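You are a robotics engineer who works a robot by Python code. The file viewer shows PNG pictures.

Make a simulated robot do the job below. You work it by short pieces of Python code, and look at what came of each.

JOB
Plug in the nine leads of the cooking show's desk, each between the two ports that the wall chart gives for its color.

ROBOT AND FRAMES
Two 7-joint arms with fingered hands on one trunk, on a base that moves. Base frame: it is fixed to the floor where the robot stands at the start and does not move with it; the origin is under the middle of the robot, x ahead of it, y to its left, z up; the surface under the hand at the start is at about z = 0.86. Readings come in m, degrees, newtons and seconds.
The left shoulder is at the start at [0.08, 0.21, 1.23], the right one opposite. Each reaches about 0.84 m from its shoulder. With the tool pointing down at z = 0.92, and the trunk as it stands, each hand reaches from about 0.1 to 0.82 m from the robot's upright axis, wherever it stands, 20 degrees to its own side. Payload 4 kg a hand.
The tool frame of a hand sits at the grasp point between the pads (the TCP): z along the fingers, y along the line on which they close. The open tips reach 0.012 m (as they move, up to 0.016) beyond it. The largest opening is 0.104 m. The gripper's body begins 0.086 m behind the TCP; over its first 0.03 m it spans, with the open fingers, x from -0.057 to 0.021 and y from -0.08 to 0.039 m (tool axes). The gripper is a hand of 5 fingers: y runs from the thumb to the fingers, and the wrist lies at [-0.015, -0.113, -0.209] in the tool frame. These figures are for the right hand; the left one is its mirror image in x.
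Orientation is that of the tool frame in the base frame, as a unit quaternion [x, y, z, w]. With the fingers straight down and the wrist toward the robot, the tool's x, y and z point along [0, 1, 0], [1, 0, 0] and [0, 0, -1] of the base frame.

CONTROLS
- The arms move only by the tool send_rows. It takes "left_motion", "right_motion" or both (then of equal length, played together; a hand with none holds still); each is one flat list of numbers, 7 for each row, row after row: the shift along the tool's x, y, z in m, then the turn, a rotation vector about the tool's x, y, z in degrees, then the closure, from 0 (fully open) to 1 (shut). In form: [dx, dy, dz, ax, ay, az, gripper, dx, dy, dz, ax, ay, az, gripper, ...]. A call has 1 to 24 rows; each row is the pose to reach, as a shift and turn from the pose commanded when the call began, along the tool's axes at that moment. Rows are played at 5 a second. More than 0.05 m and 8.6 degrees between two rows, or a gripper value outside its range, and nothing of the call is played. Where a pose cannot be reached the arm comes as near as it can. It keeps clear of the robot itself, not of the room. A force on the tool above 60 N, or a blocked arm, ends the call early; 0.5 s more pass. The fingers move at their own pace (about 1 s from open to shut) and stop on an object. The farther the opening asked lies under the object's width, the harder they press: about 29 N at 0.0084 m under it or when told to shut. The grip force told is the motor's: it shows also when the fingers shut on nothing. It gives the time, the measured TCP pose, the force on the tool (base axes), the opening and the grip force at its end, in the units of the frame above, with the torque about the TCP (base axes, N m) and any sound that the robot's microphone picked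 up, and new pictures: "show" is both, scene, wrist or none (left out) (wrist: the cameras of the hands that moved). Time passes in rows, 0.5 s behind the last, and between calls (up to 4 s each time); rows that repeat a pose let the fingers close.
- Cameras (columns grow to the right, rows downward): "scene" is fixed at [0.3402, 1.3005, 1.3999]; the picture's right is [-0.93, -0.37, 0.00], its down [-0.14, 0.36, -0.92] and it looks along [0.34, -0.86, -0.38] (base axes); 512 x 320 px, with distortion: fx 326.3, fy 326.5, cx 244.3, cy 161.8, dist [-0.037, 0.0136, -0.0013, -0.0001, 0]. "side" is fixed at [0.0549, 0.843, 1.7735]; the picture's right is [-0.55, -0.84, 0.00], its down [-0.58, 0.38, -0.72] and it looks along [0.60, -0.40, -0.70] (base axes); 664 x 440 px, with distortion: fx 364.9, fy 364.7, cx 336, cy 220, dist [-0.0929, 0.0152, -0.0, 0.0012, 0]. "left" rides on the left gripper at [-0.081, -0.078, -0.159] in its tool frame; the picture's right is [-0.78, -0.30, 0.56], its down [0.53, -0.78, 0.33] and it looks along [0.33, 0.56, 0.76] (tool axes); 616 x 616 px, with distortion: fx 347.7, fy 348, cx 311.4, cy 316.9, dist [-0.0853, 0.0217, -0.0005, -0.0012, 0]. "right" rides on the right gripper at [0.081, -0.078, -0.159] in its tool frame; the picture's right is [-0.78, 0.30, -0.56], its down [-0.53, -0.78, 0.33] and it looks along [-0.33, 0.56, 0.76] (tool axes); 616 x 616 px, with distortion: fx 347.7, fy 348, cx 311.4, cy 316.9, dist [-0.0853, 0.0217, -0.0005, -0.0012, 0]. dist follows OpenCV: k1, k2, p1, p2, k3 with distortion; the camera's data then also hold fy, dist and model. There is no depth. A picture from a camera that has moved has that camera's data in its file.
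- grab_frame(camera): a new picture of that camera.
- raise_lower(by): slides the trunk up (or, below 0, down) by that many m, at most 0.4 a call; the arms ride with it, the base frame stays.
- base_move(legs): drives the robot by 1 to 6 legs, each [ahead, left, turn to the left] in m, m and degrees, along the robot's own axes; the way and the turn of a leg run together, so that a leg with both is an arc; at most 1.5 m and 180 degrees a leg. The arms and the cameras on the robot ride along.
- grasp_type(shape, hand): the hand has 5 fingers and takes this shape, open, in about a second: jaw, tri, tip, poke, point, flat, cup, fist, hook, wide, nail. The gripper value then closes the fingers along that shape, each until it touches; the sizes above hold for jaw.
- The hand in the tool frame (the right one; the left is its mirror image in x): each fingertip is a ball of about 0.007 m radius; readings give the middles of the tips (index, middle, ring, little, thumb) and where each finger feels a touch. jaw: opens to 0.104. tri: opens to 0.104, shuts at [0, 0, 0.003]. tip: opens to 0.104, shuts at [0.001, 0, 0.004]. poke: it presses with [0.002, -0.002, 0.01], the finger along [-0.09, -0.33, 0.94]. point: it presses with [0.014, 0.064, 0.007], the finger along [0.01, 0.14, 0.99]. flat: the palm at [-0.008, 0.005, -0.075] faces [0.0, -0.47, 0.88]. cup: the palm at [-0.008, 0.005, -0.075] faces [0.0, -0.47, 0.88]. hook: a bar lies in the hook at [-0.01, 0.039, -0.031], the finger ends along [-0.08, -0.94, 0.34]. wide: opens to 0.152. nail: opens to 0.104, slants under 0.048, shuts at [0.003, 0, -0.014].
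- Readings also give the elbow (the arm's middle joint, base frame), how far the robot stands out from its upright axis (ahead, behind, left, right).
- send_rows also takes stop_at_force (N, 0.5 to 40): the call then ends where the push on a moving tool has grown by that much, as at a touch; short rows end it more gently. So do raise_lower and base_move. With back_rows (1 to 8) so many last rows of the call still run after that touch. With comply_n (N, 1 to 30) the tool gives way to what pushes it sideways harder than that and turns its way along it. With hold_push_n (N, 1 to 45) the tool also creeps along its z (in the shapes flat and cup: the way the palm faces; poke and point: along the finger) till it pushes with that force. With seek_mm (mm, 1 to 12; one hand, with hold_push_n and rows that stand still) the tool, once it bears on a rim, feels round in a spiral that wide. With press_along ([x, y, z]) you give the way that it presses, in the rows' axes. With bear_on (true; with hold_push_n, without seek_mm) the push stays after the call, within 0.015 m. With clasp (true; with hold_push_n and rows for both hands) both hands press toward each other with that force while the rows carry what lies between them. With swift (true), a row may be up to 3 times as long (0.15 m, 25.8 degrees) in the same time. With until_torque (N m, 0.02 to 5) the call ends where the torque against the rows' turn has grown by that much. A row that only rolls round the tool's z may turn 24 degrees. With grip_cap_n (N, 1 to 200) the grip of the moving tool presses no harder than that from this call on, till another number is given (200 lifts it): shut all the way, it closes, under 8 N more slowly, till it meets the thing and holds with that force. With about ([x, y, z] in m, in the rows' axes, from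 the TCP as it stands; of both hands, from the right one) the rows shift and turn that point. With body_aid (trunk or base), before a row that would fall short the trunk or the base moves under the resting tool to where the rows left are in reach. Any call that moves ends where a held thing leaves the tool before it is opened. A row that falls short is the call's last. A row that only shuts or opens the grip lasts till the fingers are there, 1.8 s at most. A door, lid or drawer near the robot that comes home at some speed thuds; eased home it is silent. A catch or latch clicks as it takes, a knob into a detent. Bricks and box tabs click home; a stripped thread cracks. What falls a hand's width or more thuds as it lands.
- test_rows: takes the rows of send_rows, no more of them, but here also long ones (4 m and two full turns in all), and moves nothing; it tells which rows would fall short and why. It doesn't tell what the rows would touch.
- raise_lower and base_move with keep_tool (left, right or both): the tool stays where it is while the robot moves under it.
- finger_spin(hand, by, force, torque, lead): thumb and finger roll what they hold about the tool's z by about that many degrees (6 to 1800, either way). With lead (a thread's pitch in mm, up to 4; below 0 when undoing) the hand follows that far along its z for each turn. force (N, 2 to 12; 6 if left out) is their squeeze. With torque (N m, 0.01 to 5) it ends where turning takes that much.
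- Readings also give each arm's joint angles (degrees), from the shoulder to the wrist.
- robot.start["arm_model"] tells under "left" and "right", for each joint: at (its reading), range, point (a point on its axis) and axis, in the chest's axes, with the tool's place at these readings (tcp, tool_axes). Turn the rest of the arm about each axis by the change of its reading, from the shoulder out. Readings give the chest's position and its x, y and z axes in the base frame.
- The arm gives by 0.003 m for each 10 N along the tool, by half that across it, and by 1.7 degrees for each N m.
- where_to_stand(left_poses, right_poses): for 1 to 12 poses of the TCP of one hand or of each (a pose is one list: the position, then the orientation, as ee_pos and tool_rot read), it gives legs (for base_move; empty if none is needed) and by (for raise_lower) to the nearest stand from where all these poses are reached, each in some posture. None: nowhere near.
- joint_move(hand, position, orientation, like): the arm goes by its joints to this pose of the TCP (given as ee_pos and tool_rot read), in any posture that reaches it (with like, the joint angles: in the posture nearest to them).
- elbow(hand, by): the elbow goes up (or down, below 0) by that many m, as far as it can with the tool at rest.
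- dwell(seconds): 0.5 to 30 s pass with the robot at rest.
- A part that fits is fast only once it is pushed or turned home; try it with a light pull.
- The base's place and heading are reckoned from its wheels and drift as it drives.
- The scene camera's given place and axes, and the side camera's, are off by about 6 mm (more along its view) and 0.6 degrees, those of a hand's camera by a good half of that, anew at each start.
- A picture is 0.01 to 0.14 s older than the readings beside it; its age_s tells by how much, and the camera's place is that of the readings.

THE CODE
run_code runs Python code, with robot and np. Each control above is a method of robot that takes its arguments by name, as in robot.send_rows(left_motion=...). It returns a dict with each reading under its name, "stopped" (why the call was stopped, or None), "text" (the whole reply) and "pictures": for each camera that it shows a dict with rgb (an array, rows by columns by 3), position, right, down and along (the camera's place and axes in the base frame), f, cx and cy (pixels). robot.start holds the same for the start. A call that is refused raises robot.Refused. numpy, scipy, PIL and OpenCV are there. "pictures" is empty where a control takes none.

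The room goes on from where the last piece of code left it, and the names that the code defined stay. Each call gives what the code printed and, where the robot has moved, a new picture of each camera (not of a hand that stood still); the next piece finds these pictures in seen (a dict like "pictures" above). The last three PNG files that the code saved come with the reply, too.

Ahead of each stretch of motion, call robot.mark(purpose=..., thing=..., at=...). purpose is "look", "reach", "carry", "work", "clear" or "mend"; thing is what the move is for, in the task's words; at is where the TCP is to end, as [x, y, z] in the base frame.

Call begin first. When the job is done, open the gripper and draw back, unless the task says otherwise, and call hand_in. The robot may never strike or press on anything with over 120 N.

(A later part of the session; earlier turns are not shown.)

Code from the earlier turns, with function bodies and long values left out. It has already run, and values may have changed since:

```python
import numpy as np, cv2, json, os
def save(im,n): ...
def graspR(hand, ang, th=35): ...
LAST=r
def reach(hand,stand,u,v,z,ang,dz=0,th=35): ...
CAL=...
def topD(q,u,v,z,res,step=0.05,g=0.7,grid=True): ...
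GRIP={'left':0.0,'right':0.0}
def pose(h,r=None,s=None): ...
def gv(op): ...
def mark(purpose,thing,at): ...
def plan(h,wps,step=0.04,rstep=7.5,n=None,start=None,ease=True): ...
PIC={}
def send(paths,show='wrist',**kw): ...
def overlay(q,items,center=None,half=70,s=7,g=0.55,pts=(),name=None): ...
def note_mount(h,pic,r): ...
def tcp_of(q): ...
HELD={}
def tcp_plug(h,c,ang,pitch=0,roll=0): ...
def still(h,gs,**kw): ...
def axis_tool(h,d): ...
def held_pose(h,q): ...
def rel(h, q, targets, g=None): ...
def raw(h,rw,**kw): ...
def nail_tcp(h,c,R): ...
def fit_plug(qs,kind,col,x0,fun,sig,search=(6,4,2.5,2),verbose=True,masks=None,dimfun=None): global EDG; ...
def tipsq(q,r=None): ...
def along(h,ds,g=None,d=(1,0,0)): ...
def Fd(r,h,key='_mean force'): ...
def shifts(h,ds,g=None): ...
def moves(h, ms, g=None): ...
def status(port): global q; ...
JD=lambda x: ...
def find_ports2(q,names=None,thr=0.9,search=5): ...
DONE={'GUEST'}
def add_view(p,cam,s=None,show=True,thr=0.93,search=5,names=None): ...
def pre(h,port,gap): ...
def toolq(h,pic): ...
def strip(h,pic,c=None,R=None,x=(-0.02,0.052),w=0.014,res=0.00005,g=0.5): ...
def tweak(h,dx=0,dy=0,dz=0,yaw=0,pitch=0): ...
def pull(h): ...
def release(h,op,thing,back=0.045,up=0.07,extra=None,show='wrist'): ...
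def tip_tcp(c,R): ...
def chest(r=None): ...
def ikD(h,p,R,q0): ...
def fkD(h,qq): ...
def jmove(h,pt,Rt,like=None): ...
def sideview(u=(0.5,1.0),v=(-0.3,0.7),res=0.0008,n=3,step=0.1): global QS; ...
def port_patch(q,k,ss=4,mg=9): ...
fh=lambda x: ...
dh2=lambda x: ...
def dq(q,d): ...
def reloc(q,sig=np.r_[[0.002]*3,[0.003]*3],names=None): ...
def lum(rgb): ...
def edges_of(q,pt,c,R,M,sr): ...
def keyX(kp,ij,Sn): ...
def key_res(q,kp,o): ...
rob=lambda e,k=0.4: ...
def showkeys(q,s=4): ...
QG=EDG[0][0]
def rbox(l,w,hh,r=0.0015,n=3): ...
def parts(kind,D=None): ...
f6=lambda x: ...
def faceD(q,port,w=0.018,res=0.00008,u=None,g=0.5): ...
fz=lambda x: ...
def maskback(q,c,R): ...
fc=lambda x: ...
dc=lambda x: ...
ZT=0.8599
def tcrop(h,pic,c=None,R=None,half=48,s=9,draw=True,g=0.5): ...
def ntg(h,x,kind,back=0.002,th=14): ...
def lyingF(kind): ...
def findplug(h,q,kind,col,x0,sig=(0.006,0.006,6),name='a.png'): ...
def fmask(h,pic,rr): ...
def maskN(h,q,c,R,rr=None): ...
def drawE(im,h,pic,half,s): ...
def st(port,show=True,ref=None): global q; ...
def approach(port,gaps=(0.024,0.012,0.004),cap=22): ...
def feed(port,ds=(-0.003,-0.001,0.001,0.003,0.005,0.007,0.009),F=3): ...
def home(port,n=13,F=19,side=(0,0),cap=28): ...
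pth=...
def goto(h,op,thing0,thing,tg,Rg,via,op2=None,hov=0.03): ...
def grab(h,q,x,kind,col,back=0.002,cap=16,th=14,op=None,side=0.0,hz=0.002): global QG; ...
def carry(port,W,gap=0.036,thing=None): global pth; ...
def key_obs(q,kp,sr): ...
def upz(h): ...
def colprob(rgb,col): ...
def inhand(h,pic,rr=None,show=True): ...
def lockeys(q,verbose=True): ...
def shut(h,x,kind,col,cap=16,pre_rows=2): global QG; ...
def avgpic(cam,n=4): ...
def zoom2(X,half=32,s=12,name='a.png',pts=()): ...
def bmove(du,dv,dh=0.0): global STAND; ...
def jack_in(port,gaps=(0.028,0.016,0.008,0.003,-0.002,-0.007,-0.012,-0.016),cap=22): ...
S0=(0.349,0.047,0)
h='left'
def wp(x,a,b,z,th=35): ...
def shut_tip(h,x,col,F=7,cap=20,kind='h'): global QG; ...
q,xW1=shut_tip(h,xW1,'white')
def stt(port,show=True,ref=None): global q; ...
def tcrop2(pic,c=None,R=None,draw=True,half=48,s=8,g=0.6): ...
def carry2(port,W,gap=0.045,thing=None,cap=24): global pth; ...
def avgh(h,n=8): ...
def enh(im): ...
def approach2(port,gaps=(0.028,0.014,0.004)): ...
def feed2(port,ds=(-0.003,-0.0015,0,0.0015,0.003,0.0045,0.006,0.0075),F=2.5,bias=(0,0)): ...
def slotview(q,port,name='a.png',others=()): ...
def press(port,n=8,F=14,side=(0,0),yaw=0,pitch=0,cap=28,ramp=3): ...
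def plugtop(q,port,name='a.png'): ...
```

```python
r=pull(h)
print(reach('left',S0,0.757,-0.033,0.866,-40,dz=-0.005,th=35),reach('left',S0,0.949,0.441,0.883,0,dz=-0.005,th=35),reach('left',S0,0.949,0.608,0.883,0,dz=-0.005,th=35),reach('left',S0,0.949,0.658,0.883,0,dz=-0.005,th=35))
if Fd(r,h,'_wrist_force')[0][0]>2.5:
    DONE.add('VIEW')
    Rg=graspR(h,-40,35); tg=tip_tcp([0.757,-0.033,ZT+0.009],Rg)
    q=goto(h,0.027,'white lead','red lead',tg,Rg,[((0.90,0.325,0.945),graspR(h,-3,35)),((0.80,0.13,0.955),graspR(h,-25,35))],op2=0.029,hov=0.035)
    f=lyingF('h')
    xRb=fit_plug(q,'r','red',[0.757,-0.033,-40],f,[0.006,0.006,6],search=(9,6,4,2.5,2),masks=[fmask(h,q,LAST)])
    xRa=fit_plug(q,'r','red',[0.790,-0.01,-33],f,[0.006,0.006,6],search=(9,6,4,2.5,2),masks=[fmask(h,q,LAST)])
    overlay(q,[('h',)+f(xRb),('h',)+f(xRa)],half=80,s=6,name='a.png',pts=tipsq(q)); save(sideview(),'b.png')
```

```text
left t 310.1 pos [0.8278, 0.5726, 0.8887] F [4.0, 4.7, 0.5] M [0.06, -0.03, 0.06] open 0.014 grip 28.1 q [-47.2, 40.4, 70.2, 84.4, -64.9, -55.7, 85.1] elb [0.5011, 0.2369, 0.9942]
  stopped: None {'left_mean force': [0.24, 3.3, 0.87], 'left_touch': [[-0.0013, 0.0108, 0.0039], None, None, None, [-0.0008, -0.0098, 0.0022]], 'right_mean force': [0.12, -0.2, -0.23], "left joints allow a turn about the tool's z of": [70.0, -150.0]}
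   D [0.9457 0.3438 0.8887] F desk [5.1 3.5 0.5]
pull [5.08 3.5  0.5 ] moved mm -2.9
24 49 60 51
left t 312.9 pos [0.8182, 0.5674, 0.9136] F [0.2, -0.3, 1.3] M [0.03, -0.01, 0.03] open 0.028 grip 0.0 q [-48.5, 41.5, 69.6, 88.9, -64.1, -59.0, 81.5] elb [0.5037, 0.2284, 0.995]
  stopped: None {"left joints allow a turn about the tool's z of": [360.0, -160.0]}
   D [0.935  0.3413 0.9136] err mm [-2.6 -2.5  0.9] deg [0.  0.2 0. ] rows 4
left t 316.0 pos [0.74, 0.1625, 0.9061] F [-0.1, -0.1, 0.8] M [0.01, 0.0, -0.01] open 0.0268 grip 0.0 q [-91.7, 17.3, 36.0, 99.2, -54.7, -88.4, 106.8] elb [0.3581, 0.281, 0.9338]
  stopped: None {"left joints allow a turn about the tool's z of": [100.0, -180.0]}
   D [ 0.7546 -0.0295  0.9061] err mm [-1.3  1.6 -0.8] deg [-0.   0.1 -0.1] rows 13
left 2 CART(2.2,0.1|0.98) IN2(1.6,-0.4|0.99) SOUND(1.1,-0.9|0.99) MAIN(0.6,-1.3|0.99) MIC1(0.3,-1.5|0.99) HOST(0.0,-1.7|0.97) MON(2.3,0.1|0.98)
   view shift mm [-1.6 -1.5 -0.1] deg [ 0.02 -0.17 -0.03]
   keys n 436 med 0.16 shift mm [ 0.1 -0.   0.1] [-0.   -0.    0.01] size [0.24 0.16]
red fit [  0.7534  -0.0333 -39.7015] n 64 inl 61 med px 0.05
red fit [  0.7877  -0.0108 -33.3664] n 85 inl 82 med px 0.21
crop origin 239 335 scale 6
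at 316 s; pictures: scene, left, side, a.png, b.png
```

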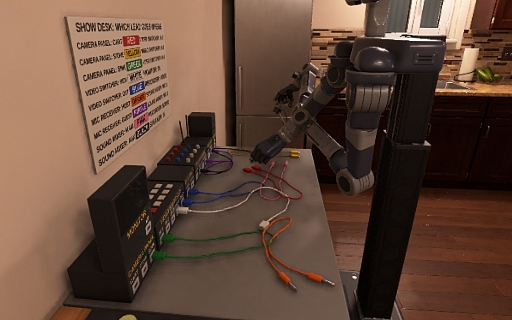

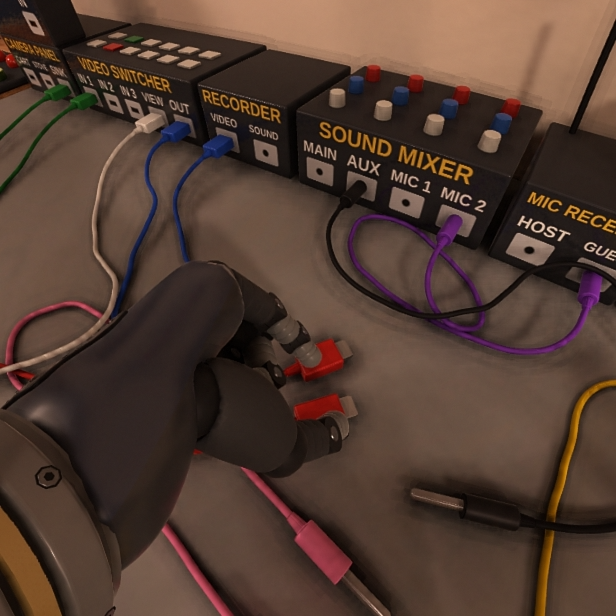

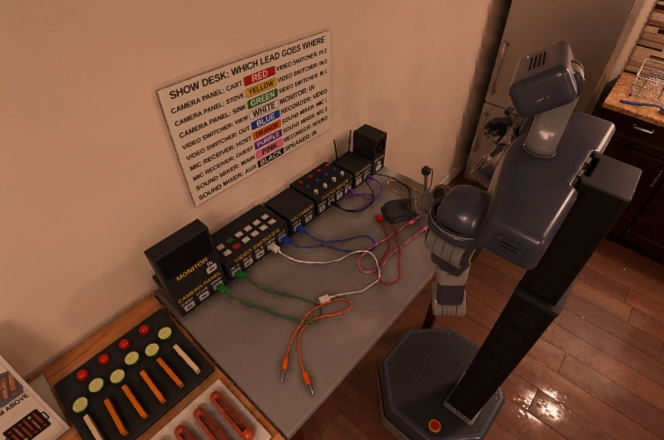

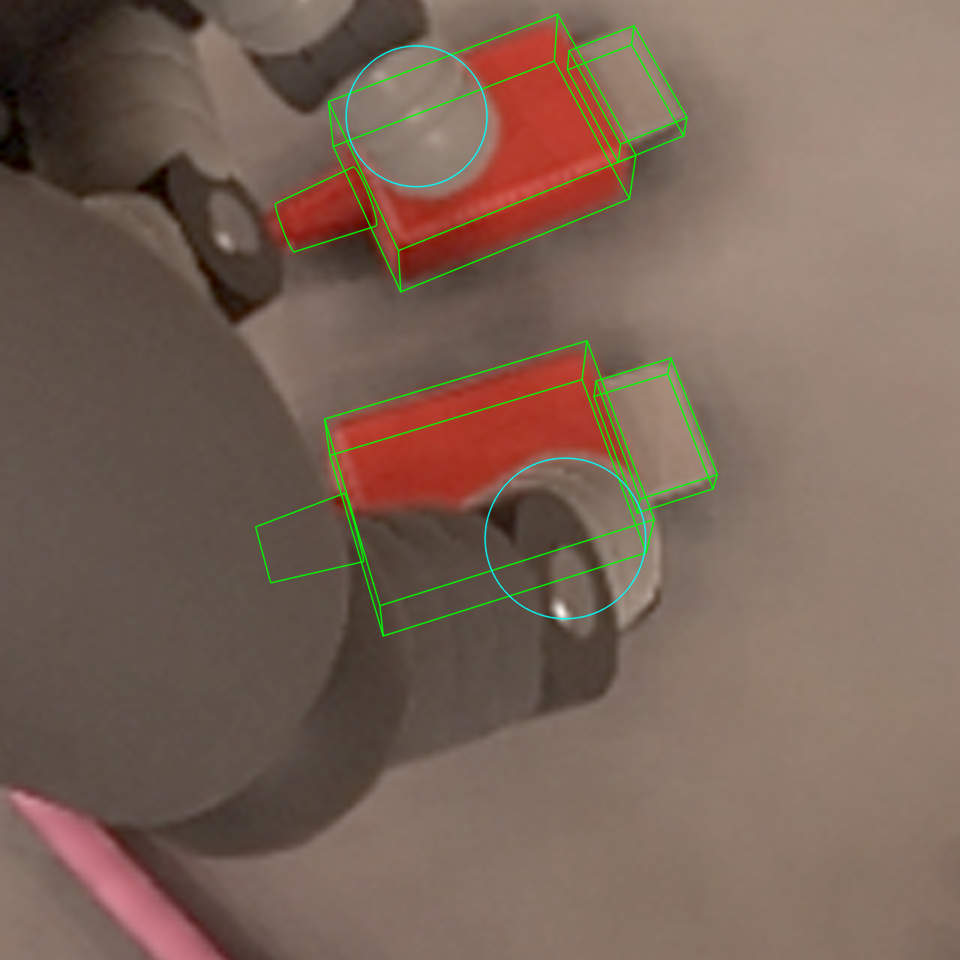

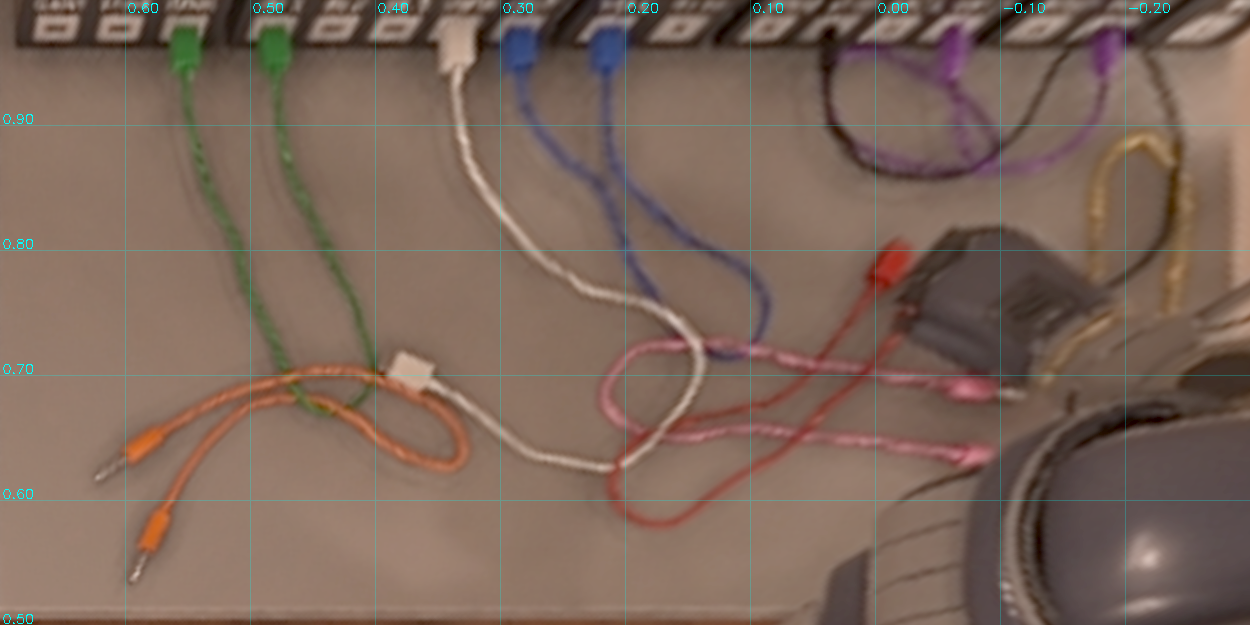

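```python
def grab_tip(x,col,back=0.0025,side=0.0,op=None,F=7,cap=20):
    g=GRIP[h] if op is None else gv(op); p,R=tcp_of(q); t0=wp(x,-back,side,0.0105)[0]; dz=p[2]-t0[2]
    T=[wp(x,-back-0.002,side,0.0105+0.65*dz),wp(x,-back-0.001,side,0.0105+max(0.3*dz,0.009)),wp(x,-back,side,0.0105+0.003),wp(x,-back,side,0.0105)]
    r=raw(h,rel(h,q,T,g))
    return shut_tip(h,x,col,F=F,cap=cap)
q,xRb=grab_tip(xRb,'red')
H0={k:(v.copy() if hasattr(v,'copy') else v) for k,v in HELD[h].items()}
```

```text
left t 317.0 pos [0.7374, 0.1622, 0.8728] F [0.2, -0.8, 0.3] M [0.03, -0.01, -0.01] open 0.027 grip 0.1 q [-89.5, 13.3, 32.1, 95.9, -52.5, -86.3, 113.0] elb [0.3586, 0.2998, 0.9298]
  stopped: None {"left joints allow a turn about the tool's z of": [100.0, -210.0]}
   D [ 0.752  -0.0291  0.8728] F desk [-0.  -0.8  0.3]
left t 318.8 pos [0.7364, 0.1626, 0.8722] F [1.3, 1.6, 4.8] M [0.07, -0.01, -0.03] open 0.0172 grip 20.3 q [-89.5, 13.0, 32.0, 95.8, -52.5, -85.9, 113.7] elb [0.3554, 0.3043, 0.9285]
  stopped: None {'left_mean force': [-0.22, 0.68, 6.04], 'left_touch': [[0.0008, 0.0121, 0.0049], None, None, None, [-0.0009, -0.0105, 0.003]], 'right_mean force': [0.11, -0.05, -0.07], "left joints allow a turn about the tool's z of": [100.0, -210.0]}
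   D [ 0.7511 -0.0285  0.8722] tips [-0.0005, 0.0154, 0.0047] [-0.0006, -0.0149, 0.0024]
left 2 IN2(1.3,-0.3|0.99) SOUND(0.7,-0.5|0.99) MAIN(0.6,-0.5|0.99) MIC1(0.2,-0.6|0.99) HOST(-0.6,-0.6|0.96)
   view shift mm [-1.3 -0.8  0.4] deg [-0.02 -0.05 -0.08]
   keys n 406 med 0.15 shift mm [0.1 0.  0.1] [-0.   -0.01  0.01] size [0.18 0.13]
red fit [  0.7552  -0.0312 -39.4352] n 89 inl 74 med px 0.29
in hand: centre [0.6 0.7 7.6] skew yaw,pitch(-up),roll [ 0.6  0.4 -0. ]
crop origin 261 328 scale 8
[-0.7 14.7  3. ]
[ -2.2 -15.6   4.9]
at 319 s; pictures: scene, left, side, a.png
```

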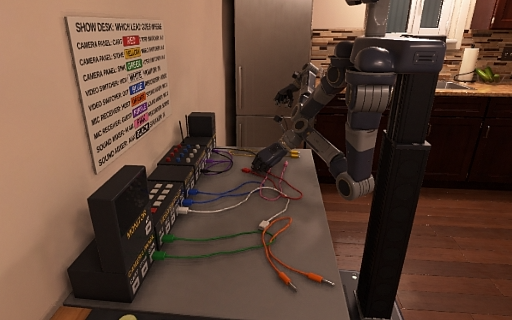

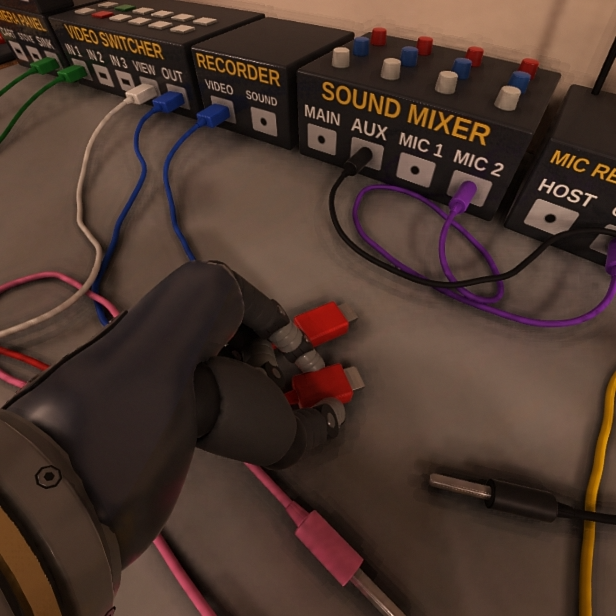

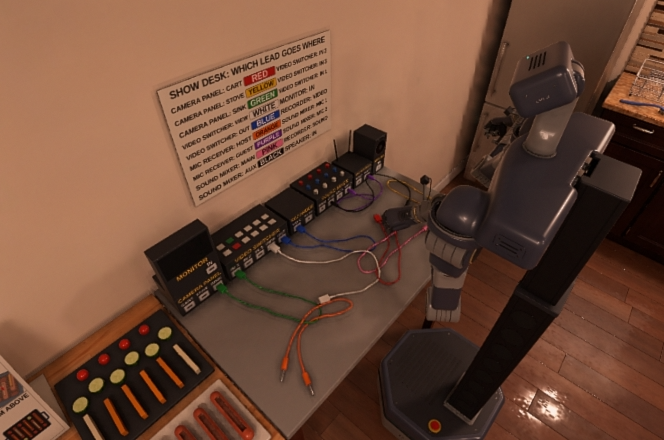

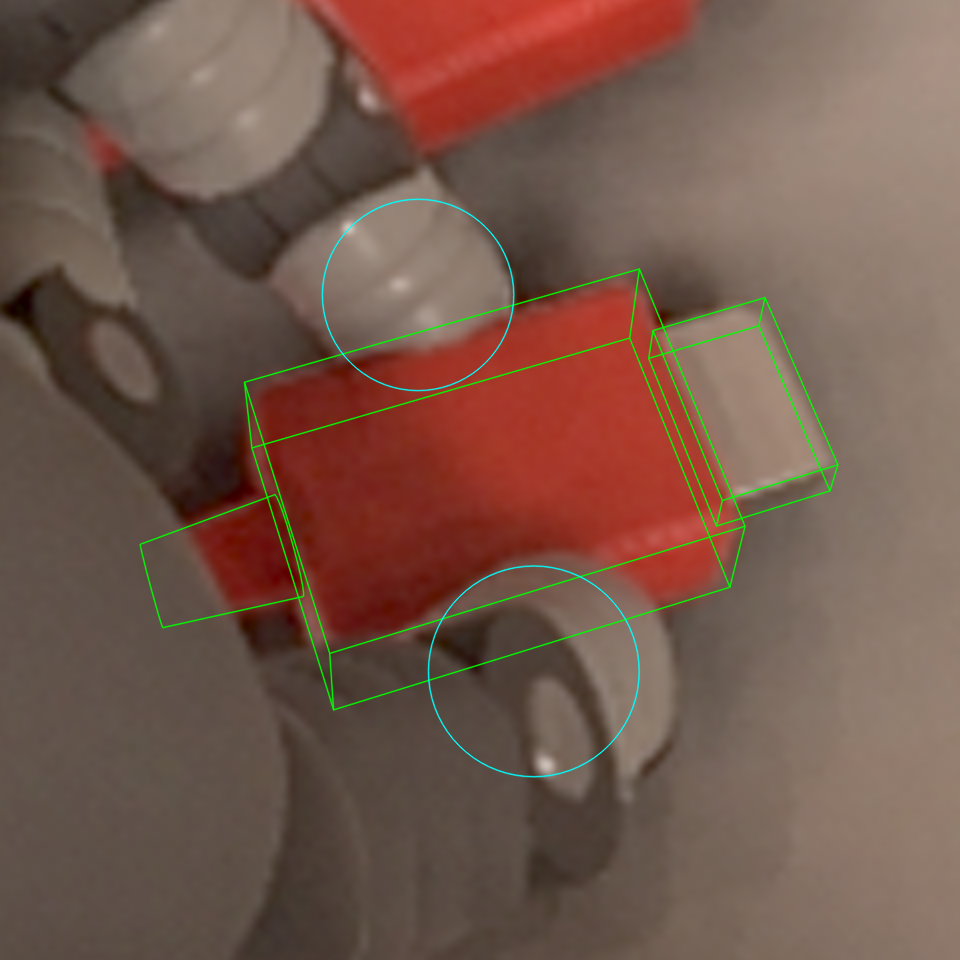

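```python
def carry2(port,W,gap=0.045,thing=None,**kw):
    global pth
    cp=pre(h,port,gap); st0=tcp_of(q)
    pth=plan(h,[tcp_plug(h,np.array(w[0],float),*w[1:])+(1,) for w in W+[(cp+[-0.012,0,0.005],0),(cp,0)]],start=st0)
    mark('carry',thing or '%s lead, plug to %s'%(HELD[h]['col'],port),pth[-1][0])
    p0,R0=pose(h)
    pth=[(p_+(p0-st0[0]),R_,g_) for p_,R_,g_ in pth]
    r=send({h:pth},**kw); note_mount(h,PIC[h],r); avgh(h,5); stt(port,ref=QG); save(sideview(),'b.png'); return r
c,Rp=held_pose(h,q)
r=carry2('IN2',[(c+[0,0,0.010],-39),(c+[-0.008,0.012,0.04],-36),((0.72,0.10,0.955),-20),((0.745,0.27,0.965),2),((0.82,0.41,0.925),6)])
```

```text
left t 323.5 pos [0.7501, 0.6528, 0.8876] F [-0.4, 0.0, -0.2] M [-0.04, -0.01, 0.04] open 0.0155 grip 9.1 q [-33.9, 25.3, 61.7, 94.8, -41.4, -60.0, 73.0] elb [0.461, 0.3003, 0.9494]
  stopped: None {'left_touch': [[0.0005, 0.0105, 0.0041], None, None, None, [-0.0019, -0.01, 0.003]], "left joints allow a turn about the tool's z of": [50.0, -170.0]}
   D [0.8914 0.4414 0.8876] err mm [ 0.6  0.1 -2.7] deg [0.1 0.1 0.3] rows 17
left 2 CART(0.1,-0.7|0.98) STOVE(0.1,-0.8|0.98) IN2(0.4,-0.8|0.98) IN3(0.6,-0.6|0.98) MON(0.4,-1.7|0.97)
   view shift mm [-0.1 -0.2 -1.2] deg [ 0.06  0.01 -0.05]
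   keys n 493 med 0.15 shift mm [-0.   0.3  0.1] [-0.01 -0.02 -0.02] size [-0.23 -0.06]
  depth,v,z [-45.9   0.2  -1.9] ypr [0.4 0.3 0.2] F,M (array([-0.39,  0.1 , -0.2 ]), array([-0.041,  0.001,  0.04 ])) heard None tips [-0.0001, 0.0159, 0.0035] [-0.0006, -0.0149, 0.0024]
at 324 s; pictures: scene, left, side, a.png, b.png
```

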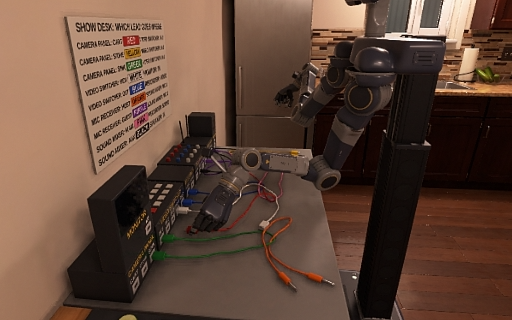

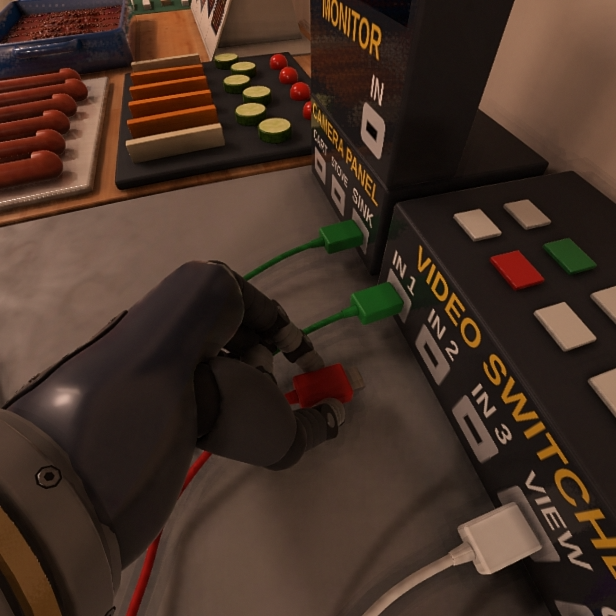

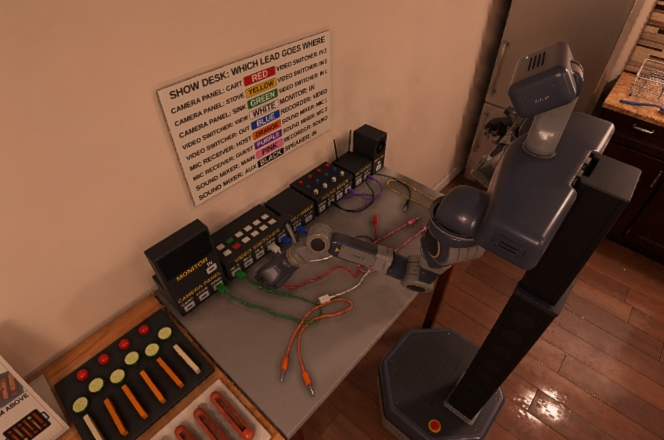

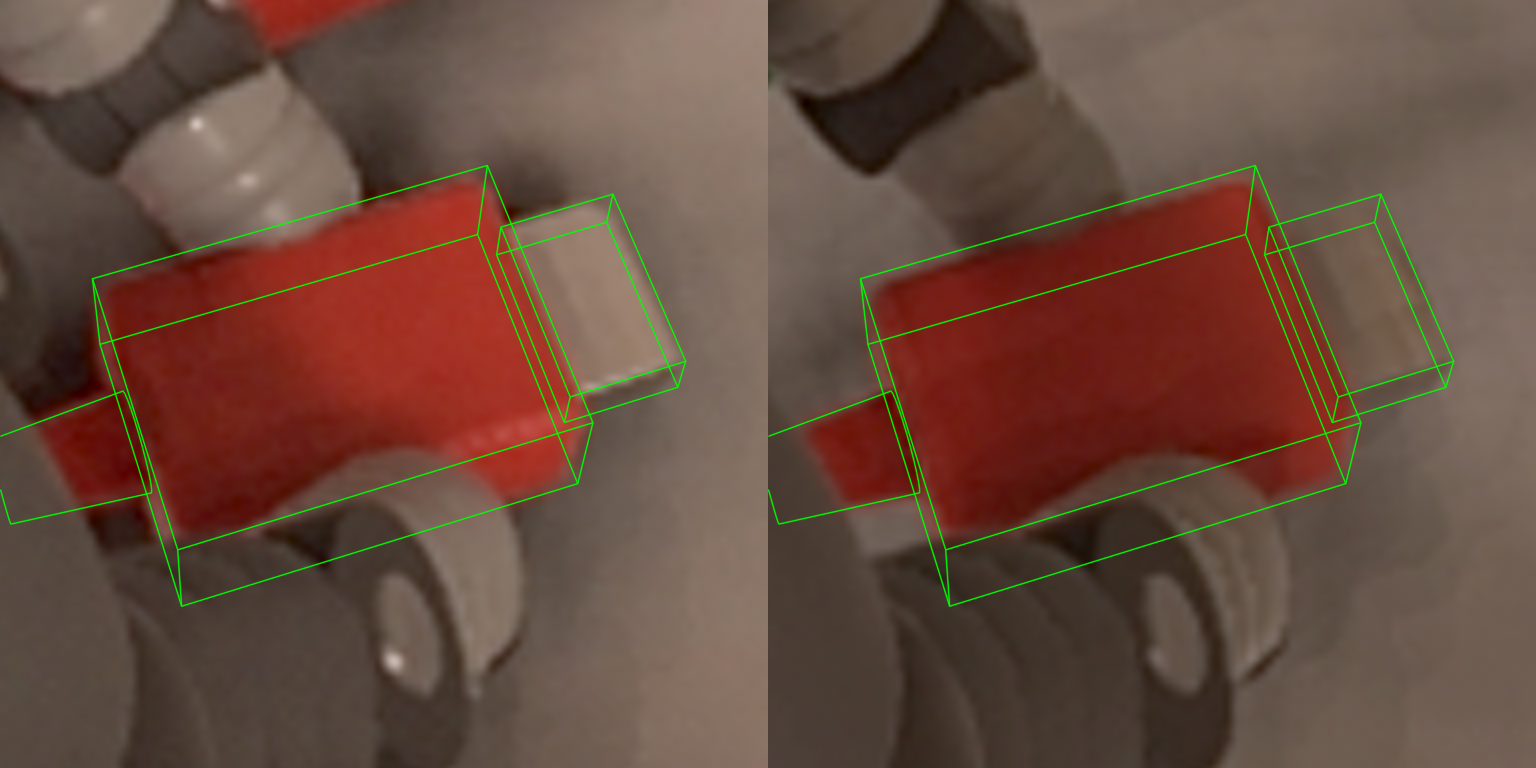

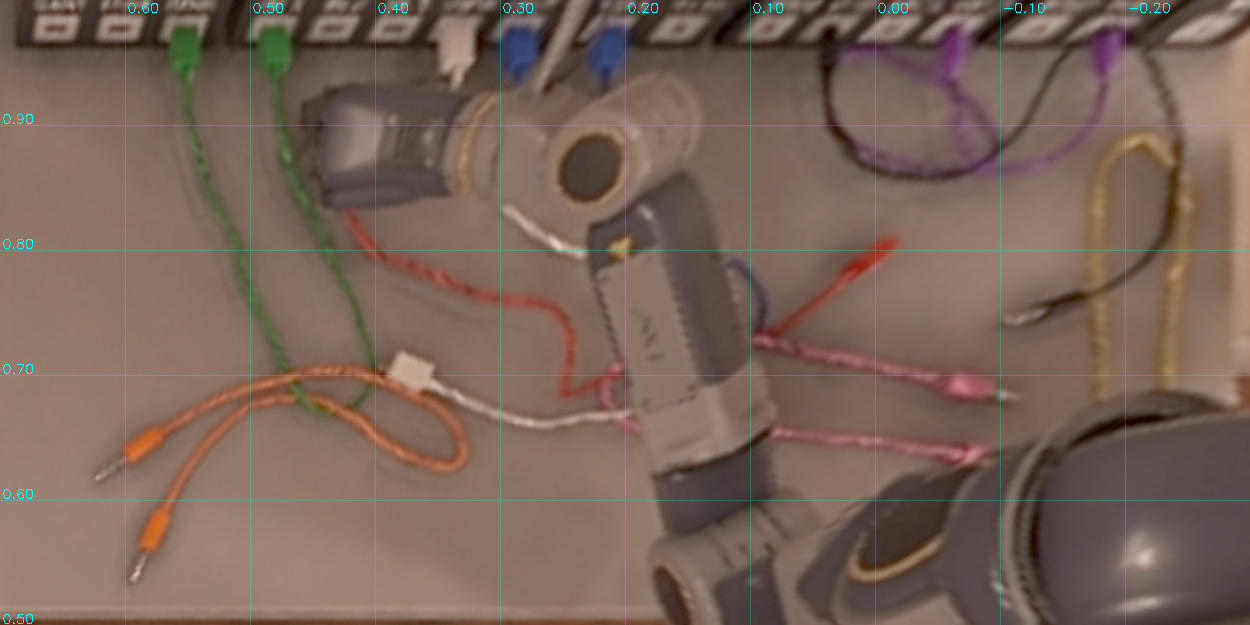

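```python
tweak(h,dy=-0.0004,dx=0.0001)
approach2('IN2')
```

```text
left t 325.1 pos [0.7897, 0.6613, 0.8898] F [0.2, -0.4, -0.6] M [-0.01, -0.01, -0.01] open 0.0155 grip 8.9 q [-27.9, 32.4, 58.4, 86.4, -45.5, -56.3, 72.5] elb [0.4958, 0.3031, 0.9673]
  stopped: None {'left_touch': [[-0.0003, 0.0116, 0.004], None, None, None, [-0.0002, -0.0103, 0.003]], "left joints allow a turn about the tool's z of": [240.0, -150.0]}
   D [0.9319 0.4394 0.8898] F desk [ 0.1 -0.4 -0.6]
[[-0.0003, 0.0116, 0.004], None, None, None, [-0.0002, -0.0103, 0.003]]
left 2 CART(1.1,1.2|0.95) STOVE(0.6,0.1|0.98) IN2(1.3,1.2|0.95) IN3(1.4,1.3|0.97) MON(1.3,0.3|0.96)
   view shift mm [-0.4  0.6 -0.4] deg [ 0.09 -0.03 -0.05]
   keys n 1039 med 0.18 shift mm [0.3 0.  0.4] [-0.05 -0.01 -0.05] size [0.83 0.12]
  depth,v,z [-4.4 -0.2  0.5] ypr [-0.4 -0.2  0.1] F,M (array([ 0.09, -0.44, -0.6 ]), array([-0.012, -0.007, -0.01 ])) heard None tips [-0.0001, 0.0159, 0.0035] [-0.0006, -0.0149, 0.0024]
at 325 s; pictures: scene, left, side, a.png
```

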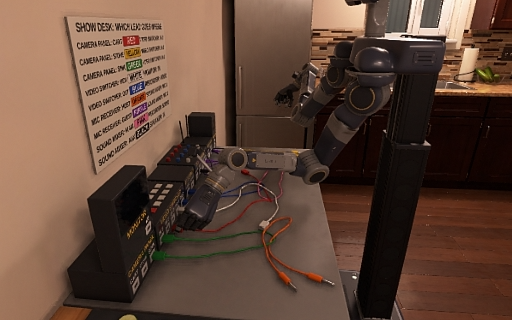

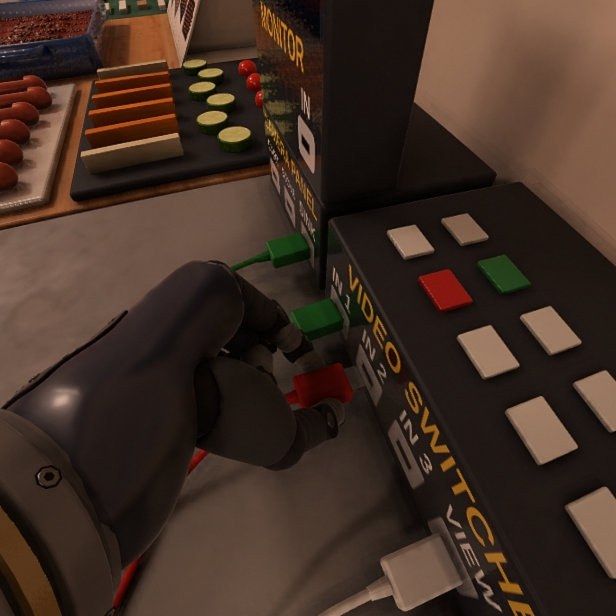

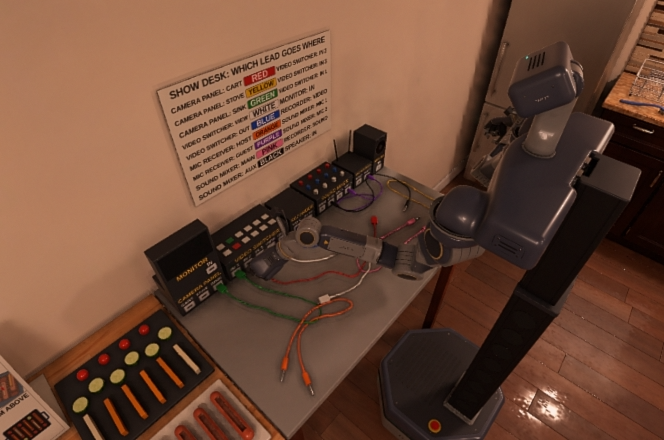

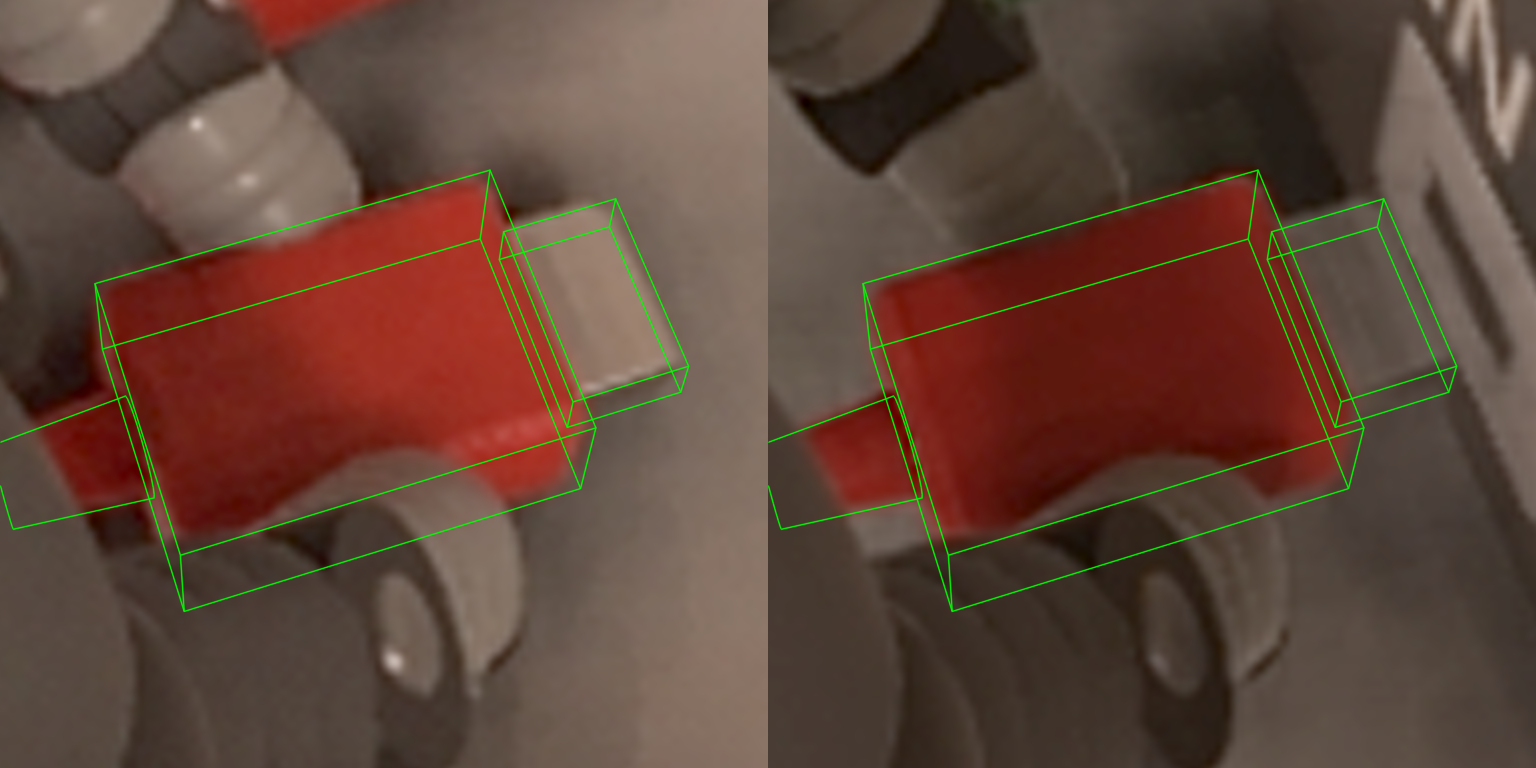

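```python
r=feed2('IN2',bias=(-0.0003,0.0002)); slotview(q,'IN2','b.png',others=('IN3',)); plugtop(q,'IN2','c.png');
```

```text
tip error [-4.4 -0.4  0.6]
left t 327.1 pos [0.7973, 0.6657, 0.8889] F [-1.2, 0.3, -0.2] M [0.01, -0.01, -0.02] open 0.0161 grip 13.1 q [-26.8, 33.6, 57.9, 84.7, -46.3, -55.7, 72.7] elb [0.5014, 0.3043, 0.967]
  stopped: stopped in row 7 (left hand): the force on the tool changed by as much as was asked; the commanded pose now lies on the row's line, as far along as the tool got {'left_touch': [[0.0001, 0.011, 0.0045], None, None, None, [-0.0014, -0.0096, 0.0029]], "left joints allow a turn about the tool's z of": [240.0, -150.0], 'stopped in row 7 (left hand)': "the force on the tool changed by as much as was asked; the commanded pose now lies on the row's line, as far along as the tool got"}
   D [0.9403 0.4417 0.8889] F desk [-1.1  0.6 -0.2]
left 2 CART(2.1,2.4|0.94) STOVE(2.0,2.1|0.95) IN3(2.2,1.5|0.97) MON(2.5,2.2|0.96)
   view shift mm [-0.9 -0.1  0.3] deg [ 0.31 -0.14 -0.06]
   keys n 1103 med 0.17 shift mm [0.4 0.4 0.8] [-0.12 -0.04 -0.11] size [0.66 0.07]
  depth,v,z [ 2.2  0.9 -0.1] ypr [-0.3 -0.2  0.4] F,M (array([-1.08,  0.6 , -0.2 ]), array([ 0.007, -0.012, -0.02 ])) heard None tips [0.0003, 0.0145, 0.0038] [-0.0006, -0.0149, 0.0024]
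at 327 s; pictures: scene, left, side, a.png, b.png, c.png
```

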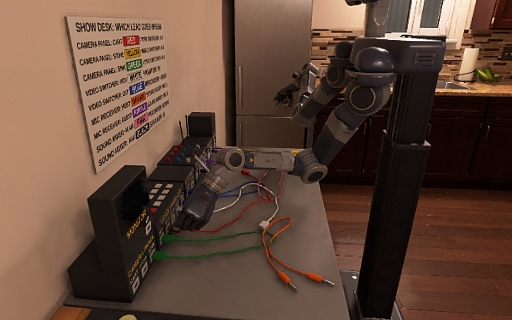

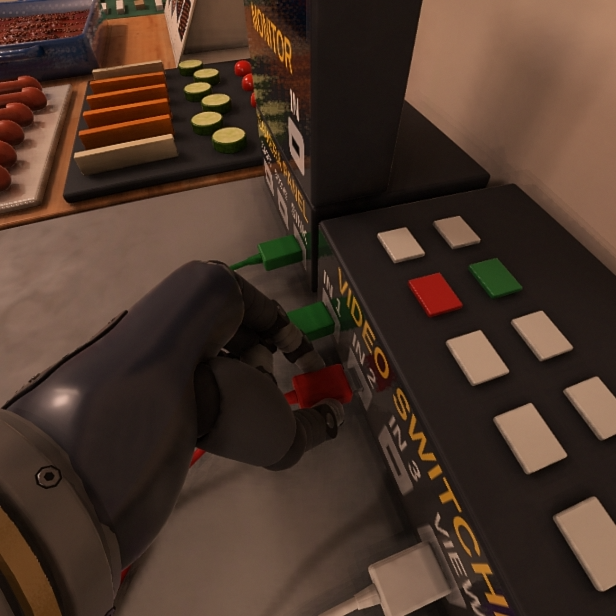

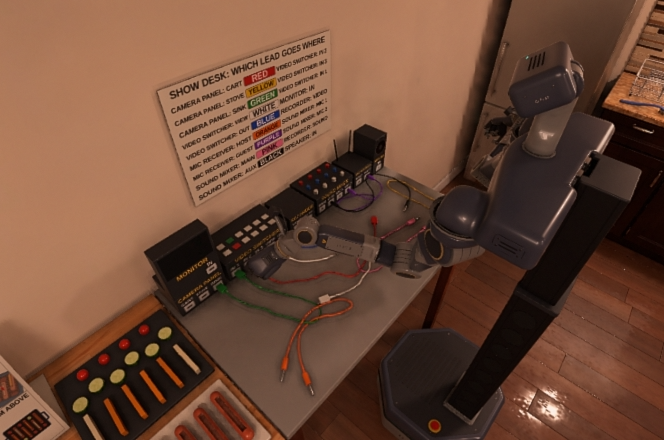

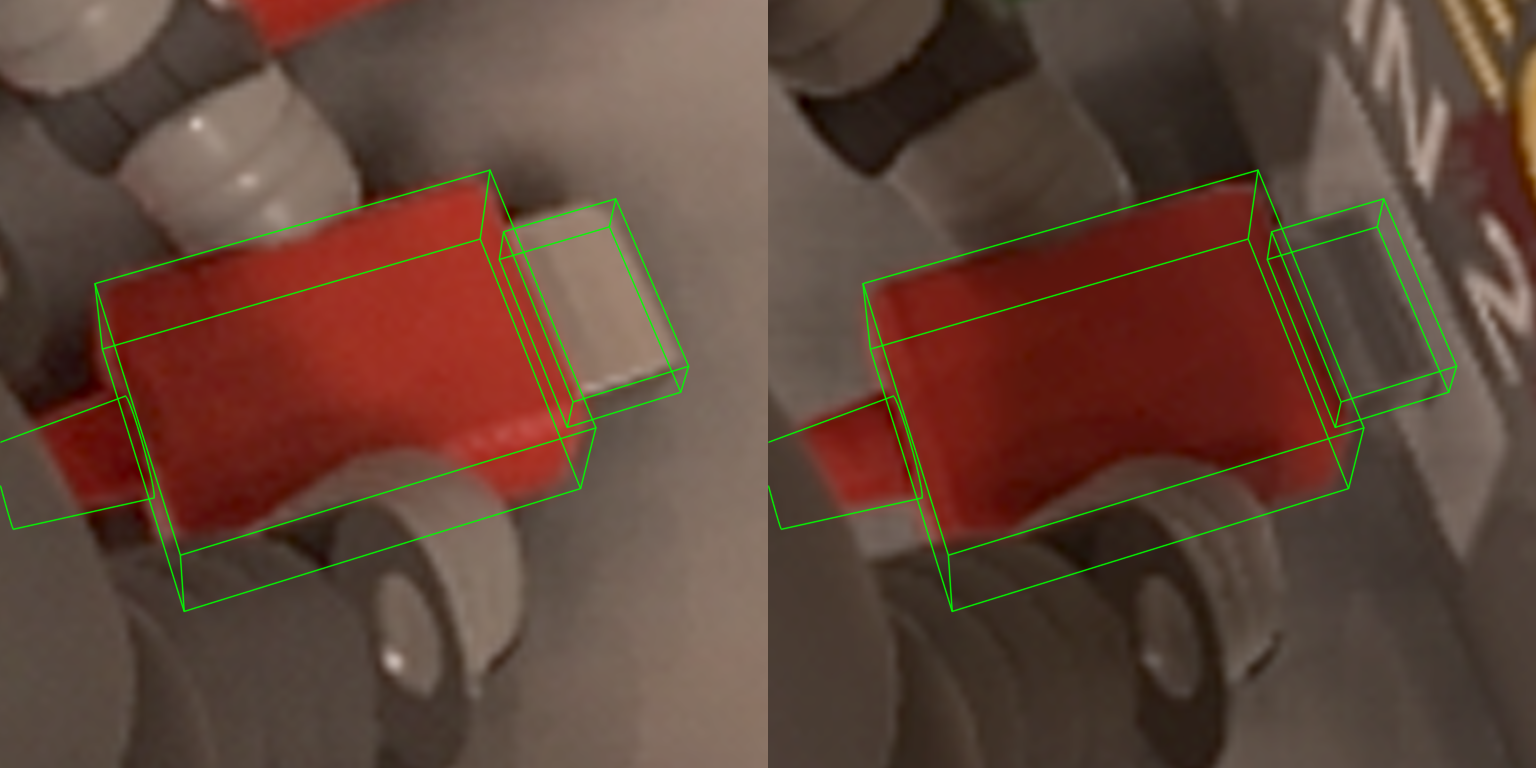

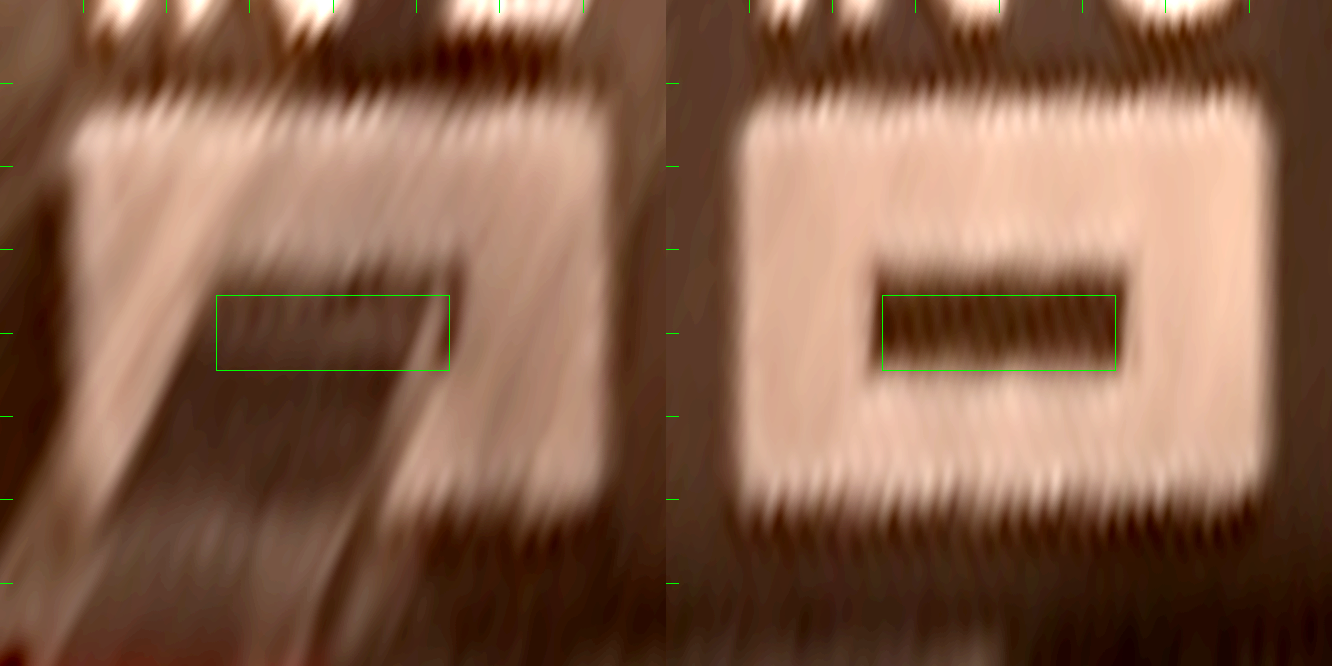

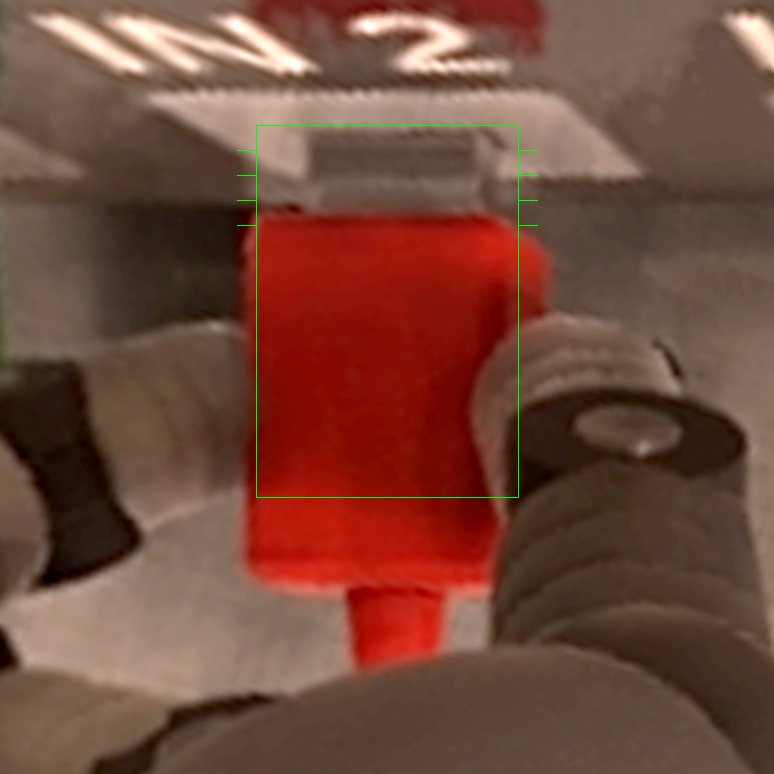

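```python
r=press('IN2',n=13,F=18,side=(-0.003,-0.0008),yaw=1.5,ramp=4); plugtop(q,'IN2','b.png');
```

```text
left t 329.8 pos [0.8091, 0.6672, 0.8906] F [-15.1, -6.4, 3.1] M [-0.07, 0.02, 0.14] open 0.0144 grip 28.0 q [-25.0, 37.2, 56.7, 79.8, -51.6, -55.6, 76.7] elb [0.5193, 0.3083, 0.9776]
  stopped: None {'left_mean force': [-12.48, -3.56, 3.22], 'left_touch': [[-0.0003, 0.0109, 0.0038], None, None, None, [0.0026, -0.009, 0.0019]], 'right_mean force': [-0.08, 0.06, -0.28], "left joints allow a turn about the tool's z of": [250.0, -140.0], 'heard': 'snap'}
   D [0.9521 0.44   0.8906] F desk [-16.2  -2.3   3.1]
left 2 STOVE(0.2,-0.5|0.96) IN3(0.2,-1.6|0.95)
   view shift mm [-0.4 -0.7  0.1] deg [-0.01  0.    0.02]
   keys n 1314 med 0.18 shift mm [0.1 0.2 0.5] [-0.07 -0.04 -0.06] size [0.4  0.11]
  depth,v,z [15.1 -0.6  1.4] ypr [1.6 0.4 0. ] F,M (array([-12.98,  -0.2 ,   3.22]), array([-0.062,  0.037,  0.14 ])) heard snap tips [0.0003, 0.0145, 0.0038] [0.0032, -0.0138, 0.002]
at 330 s; pictures: scene, left, side, a.png, b.png
```

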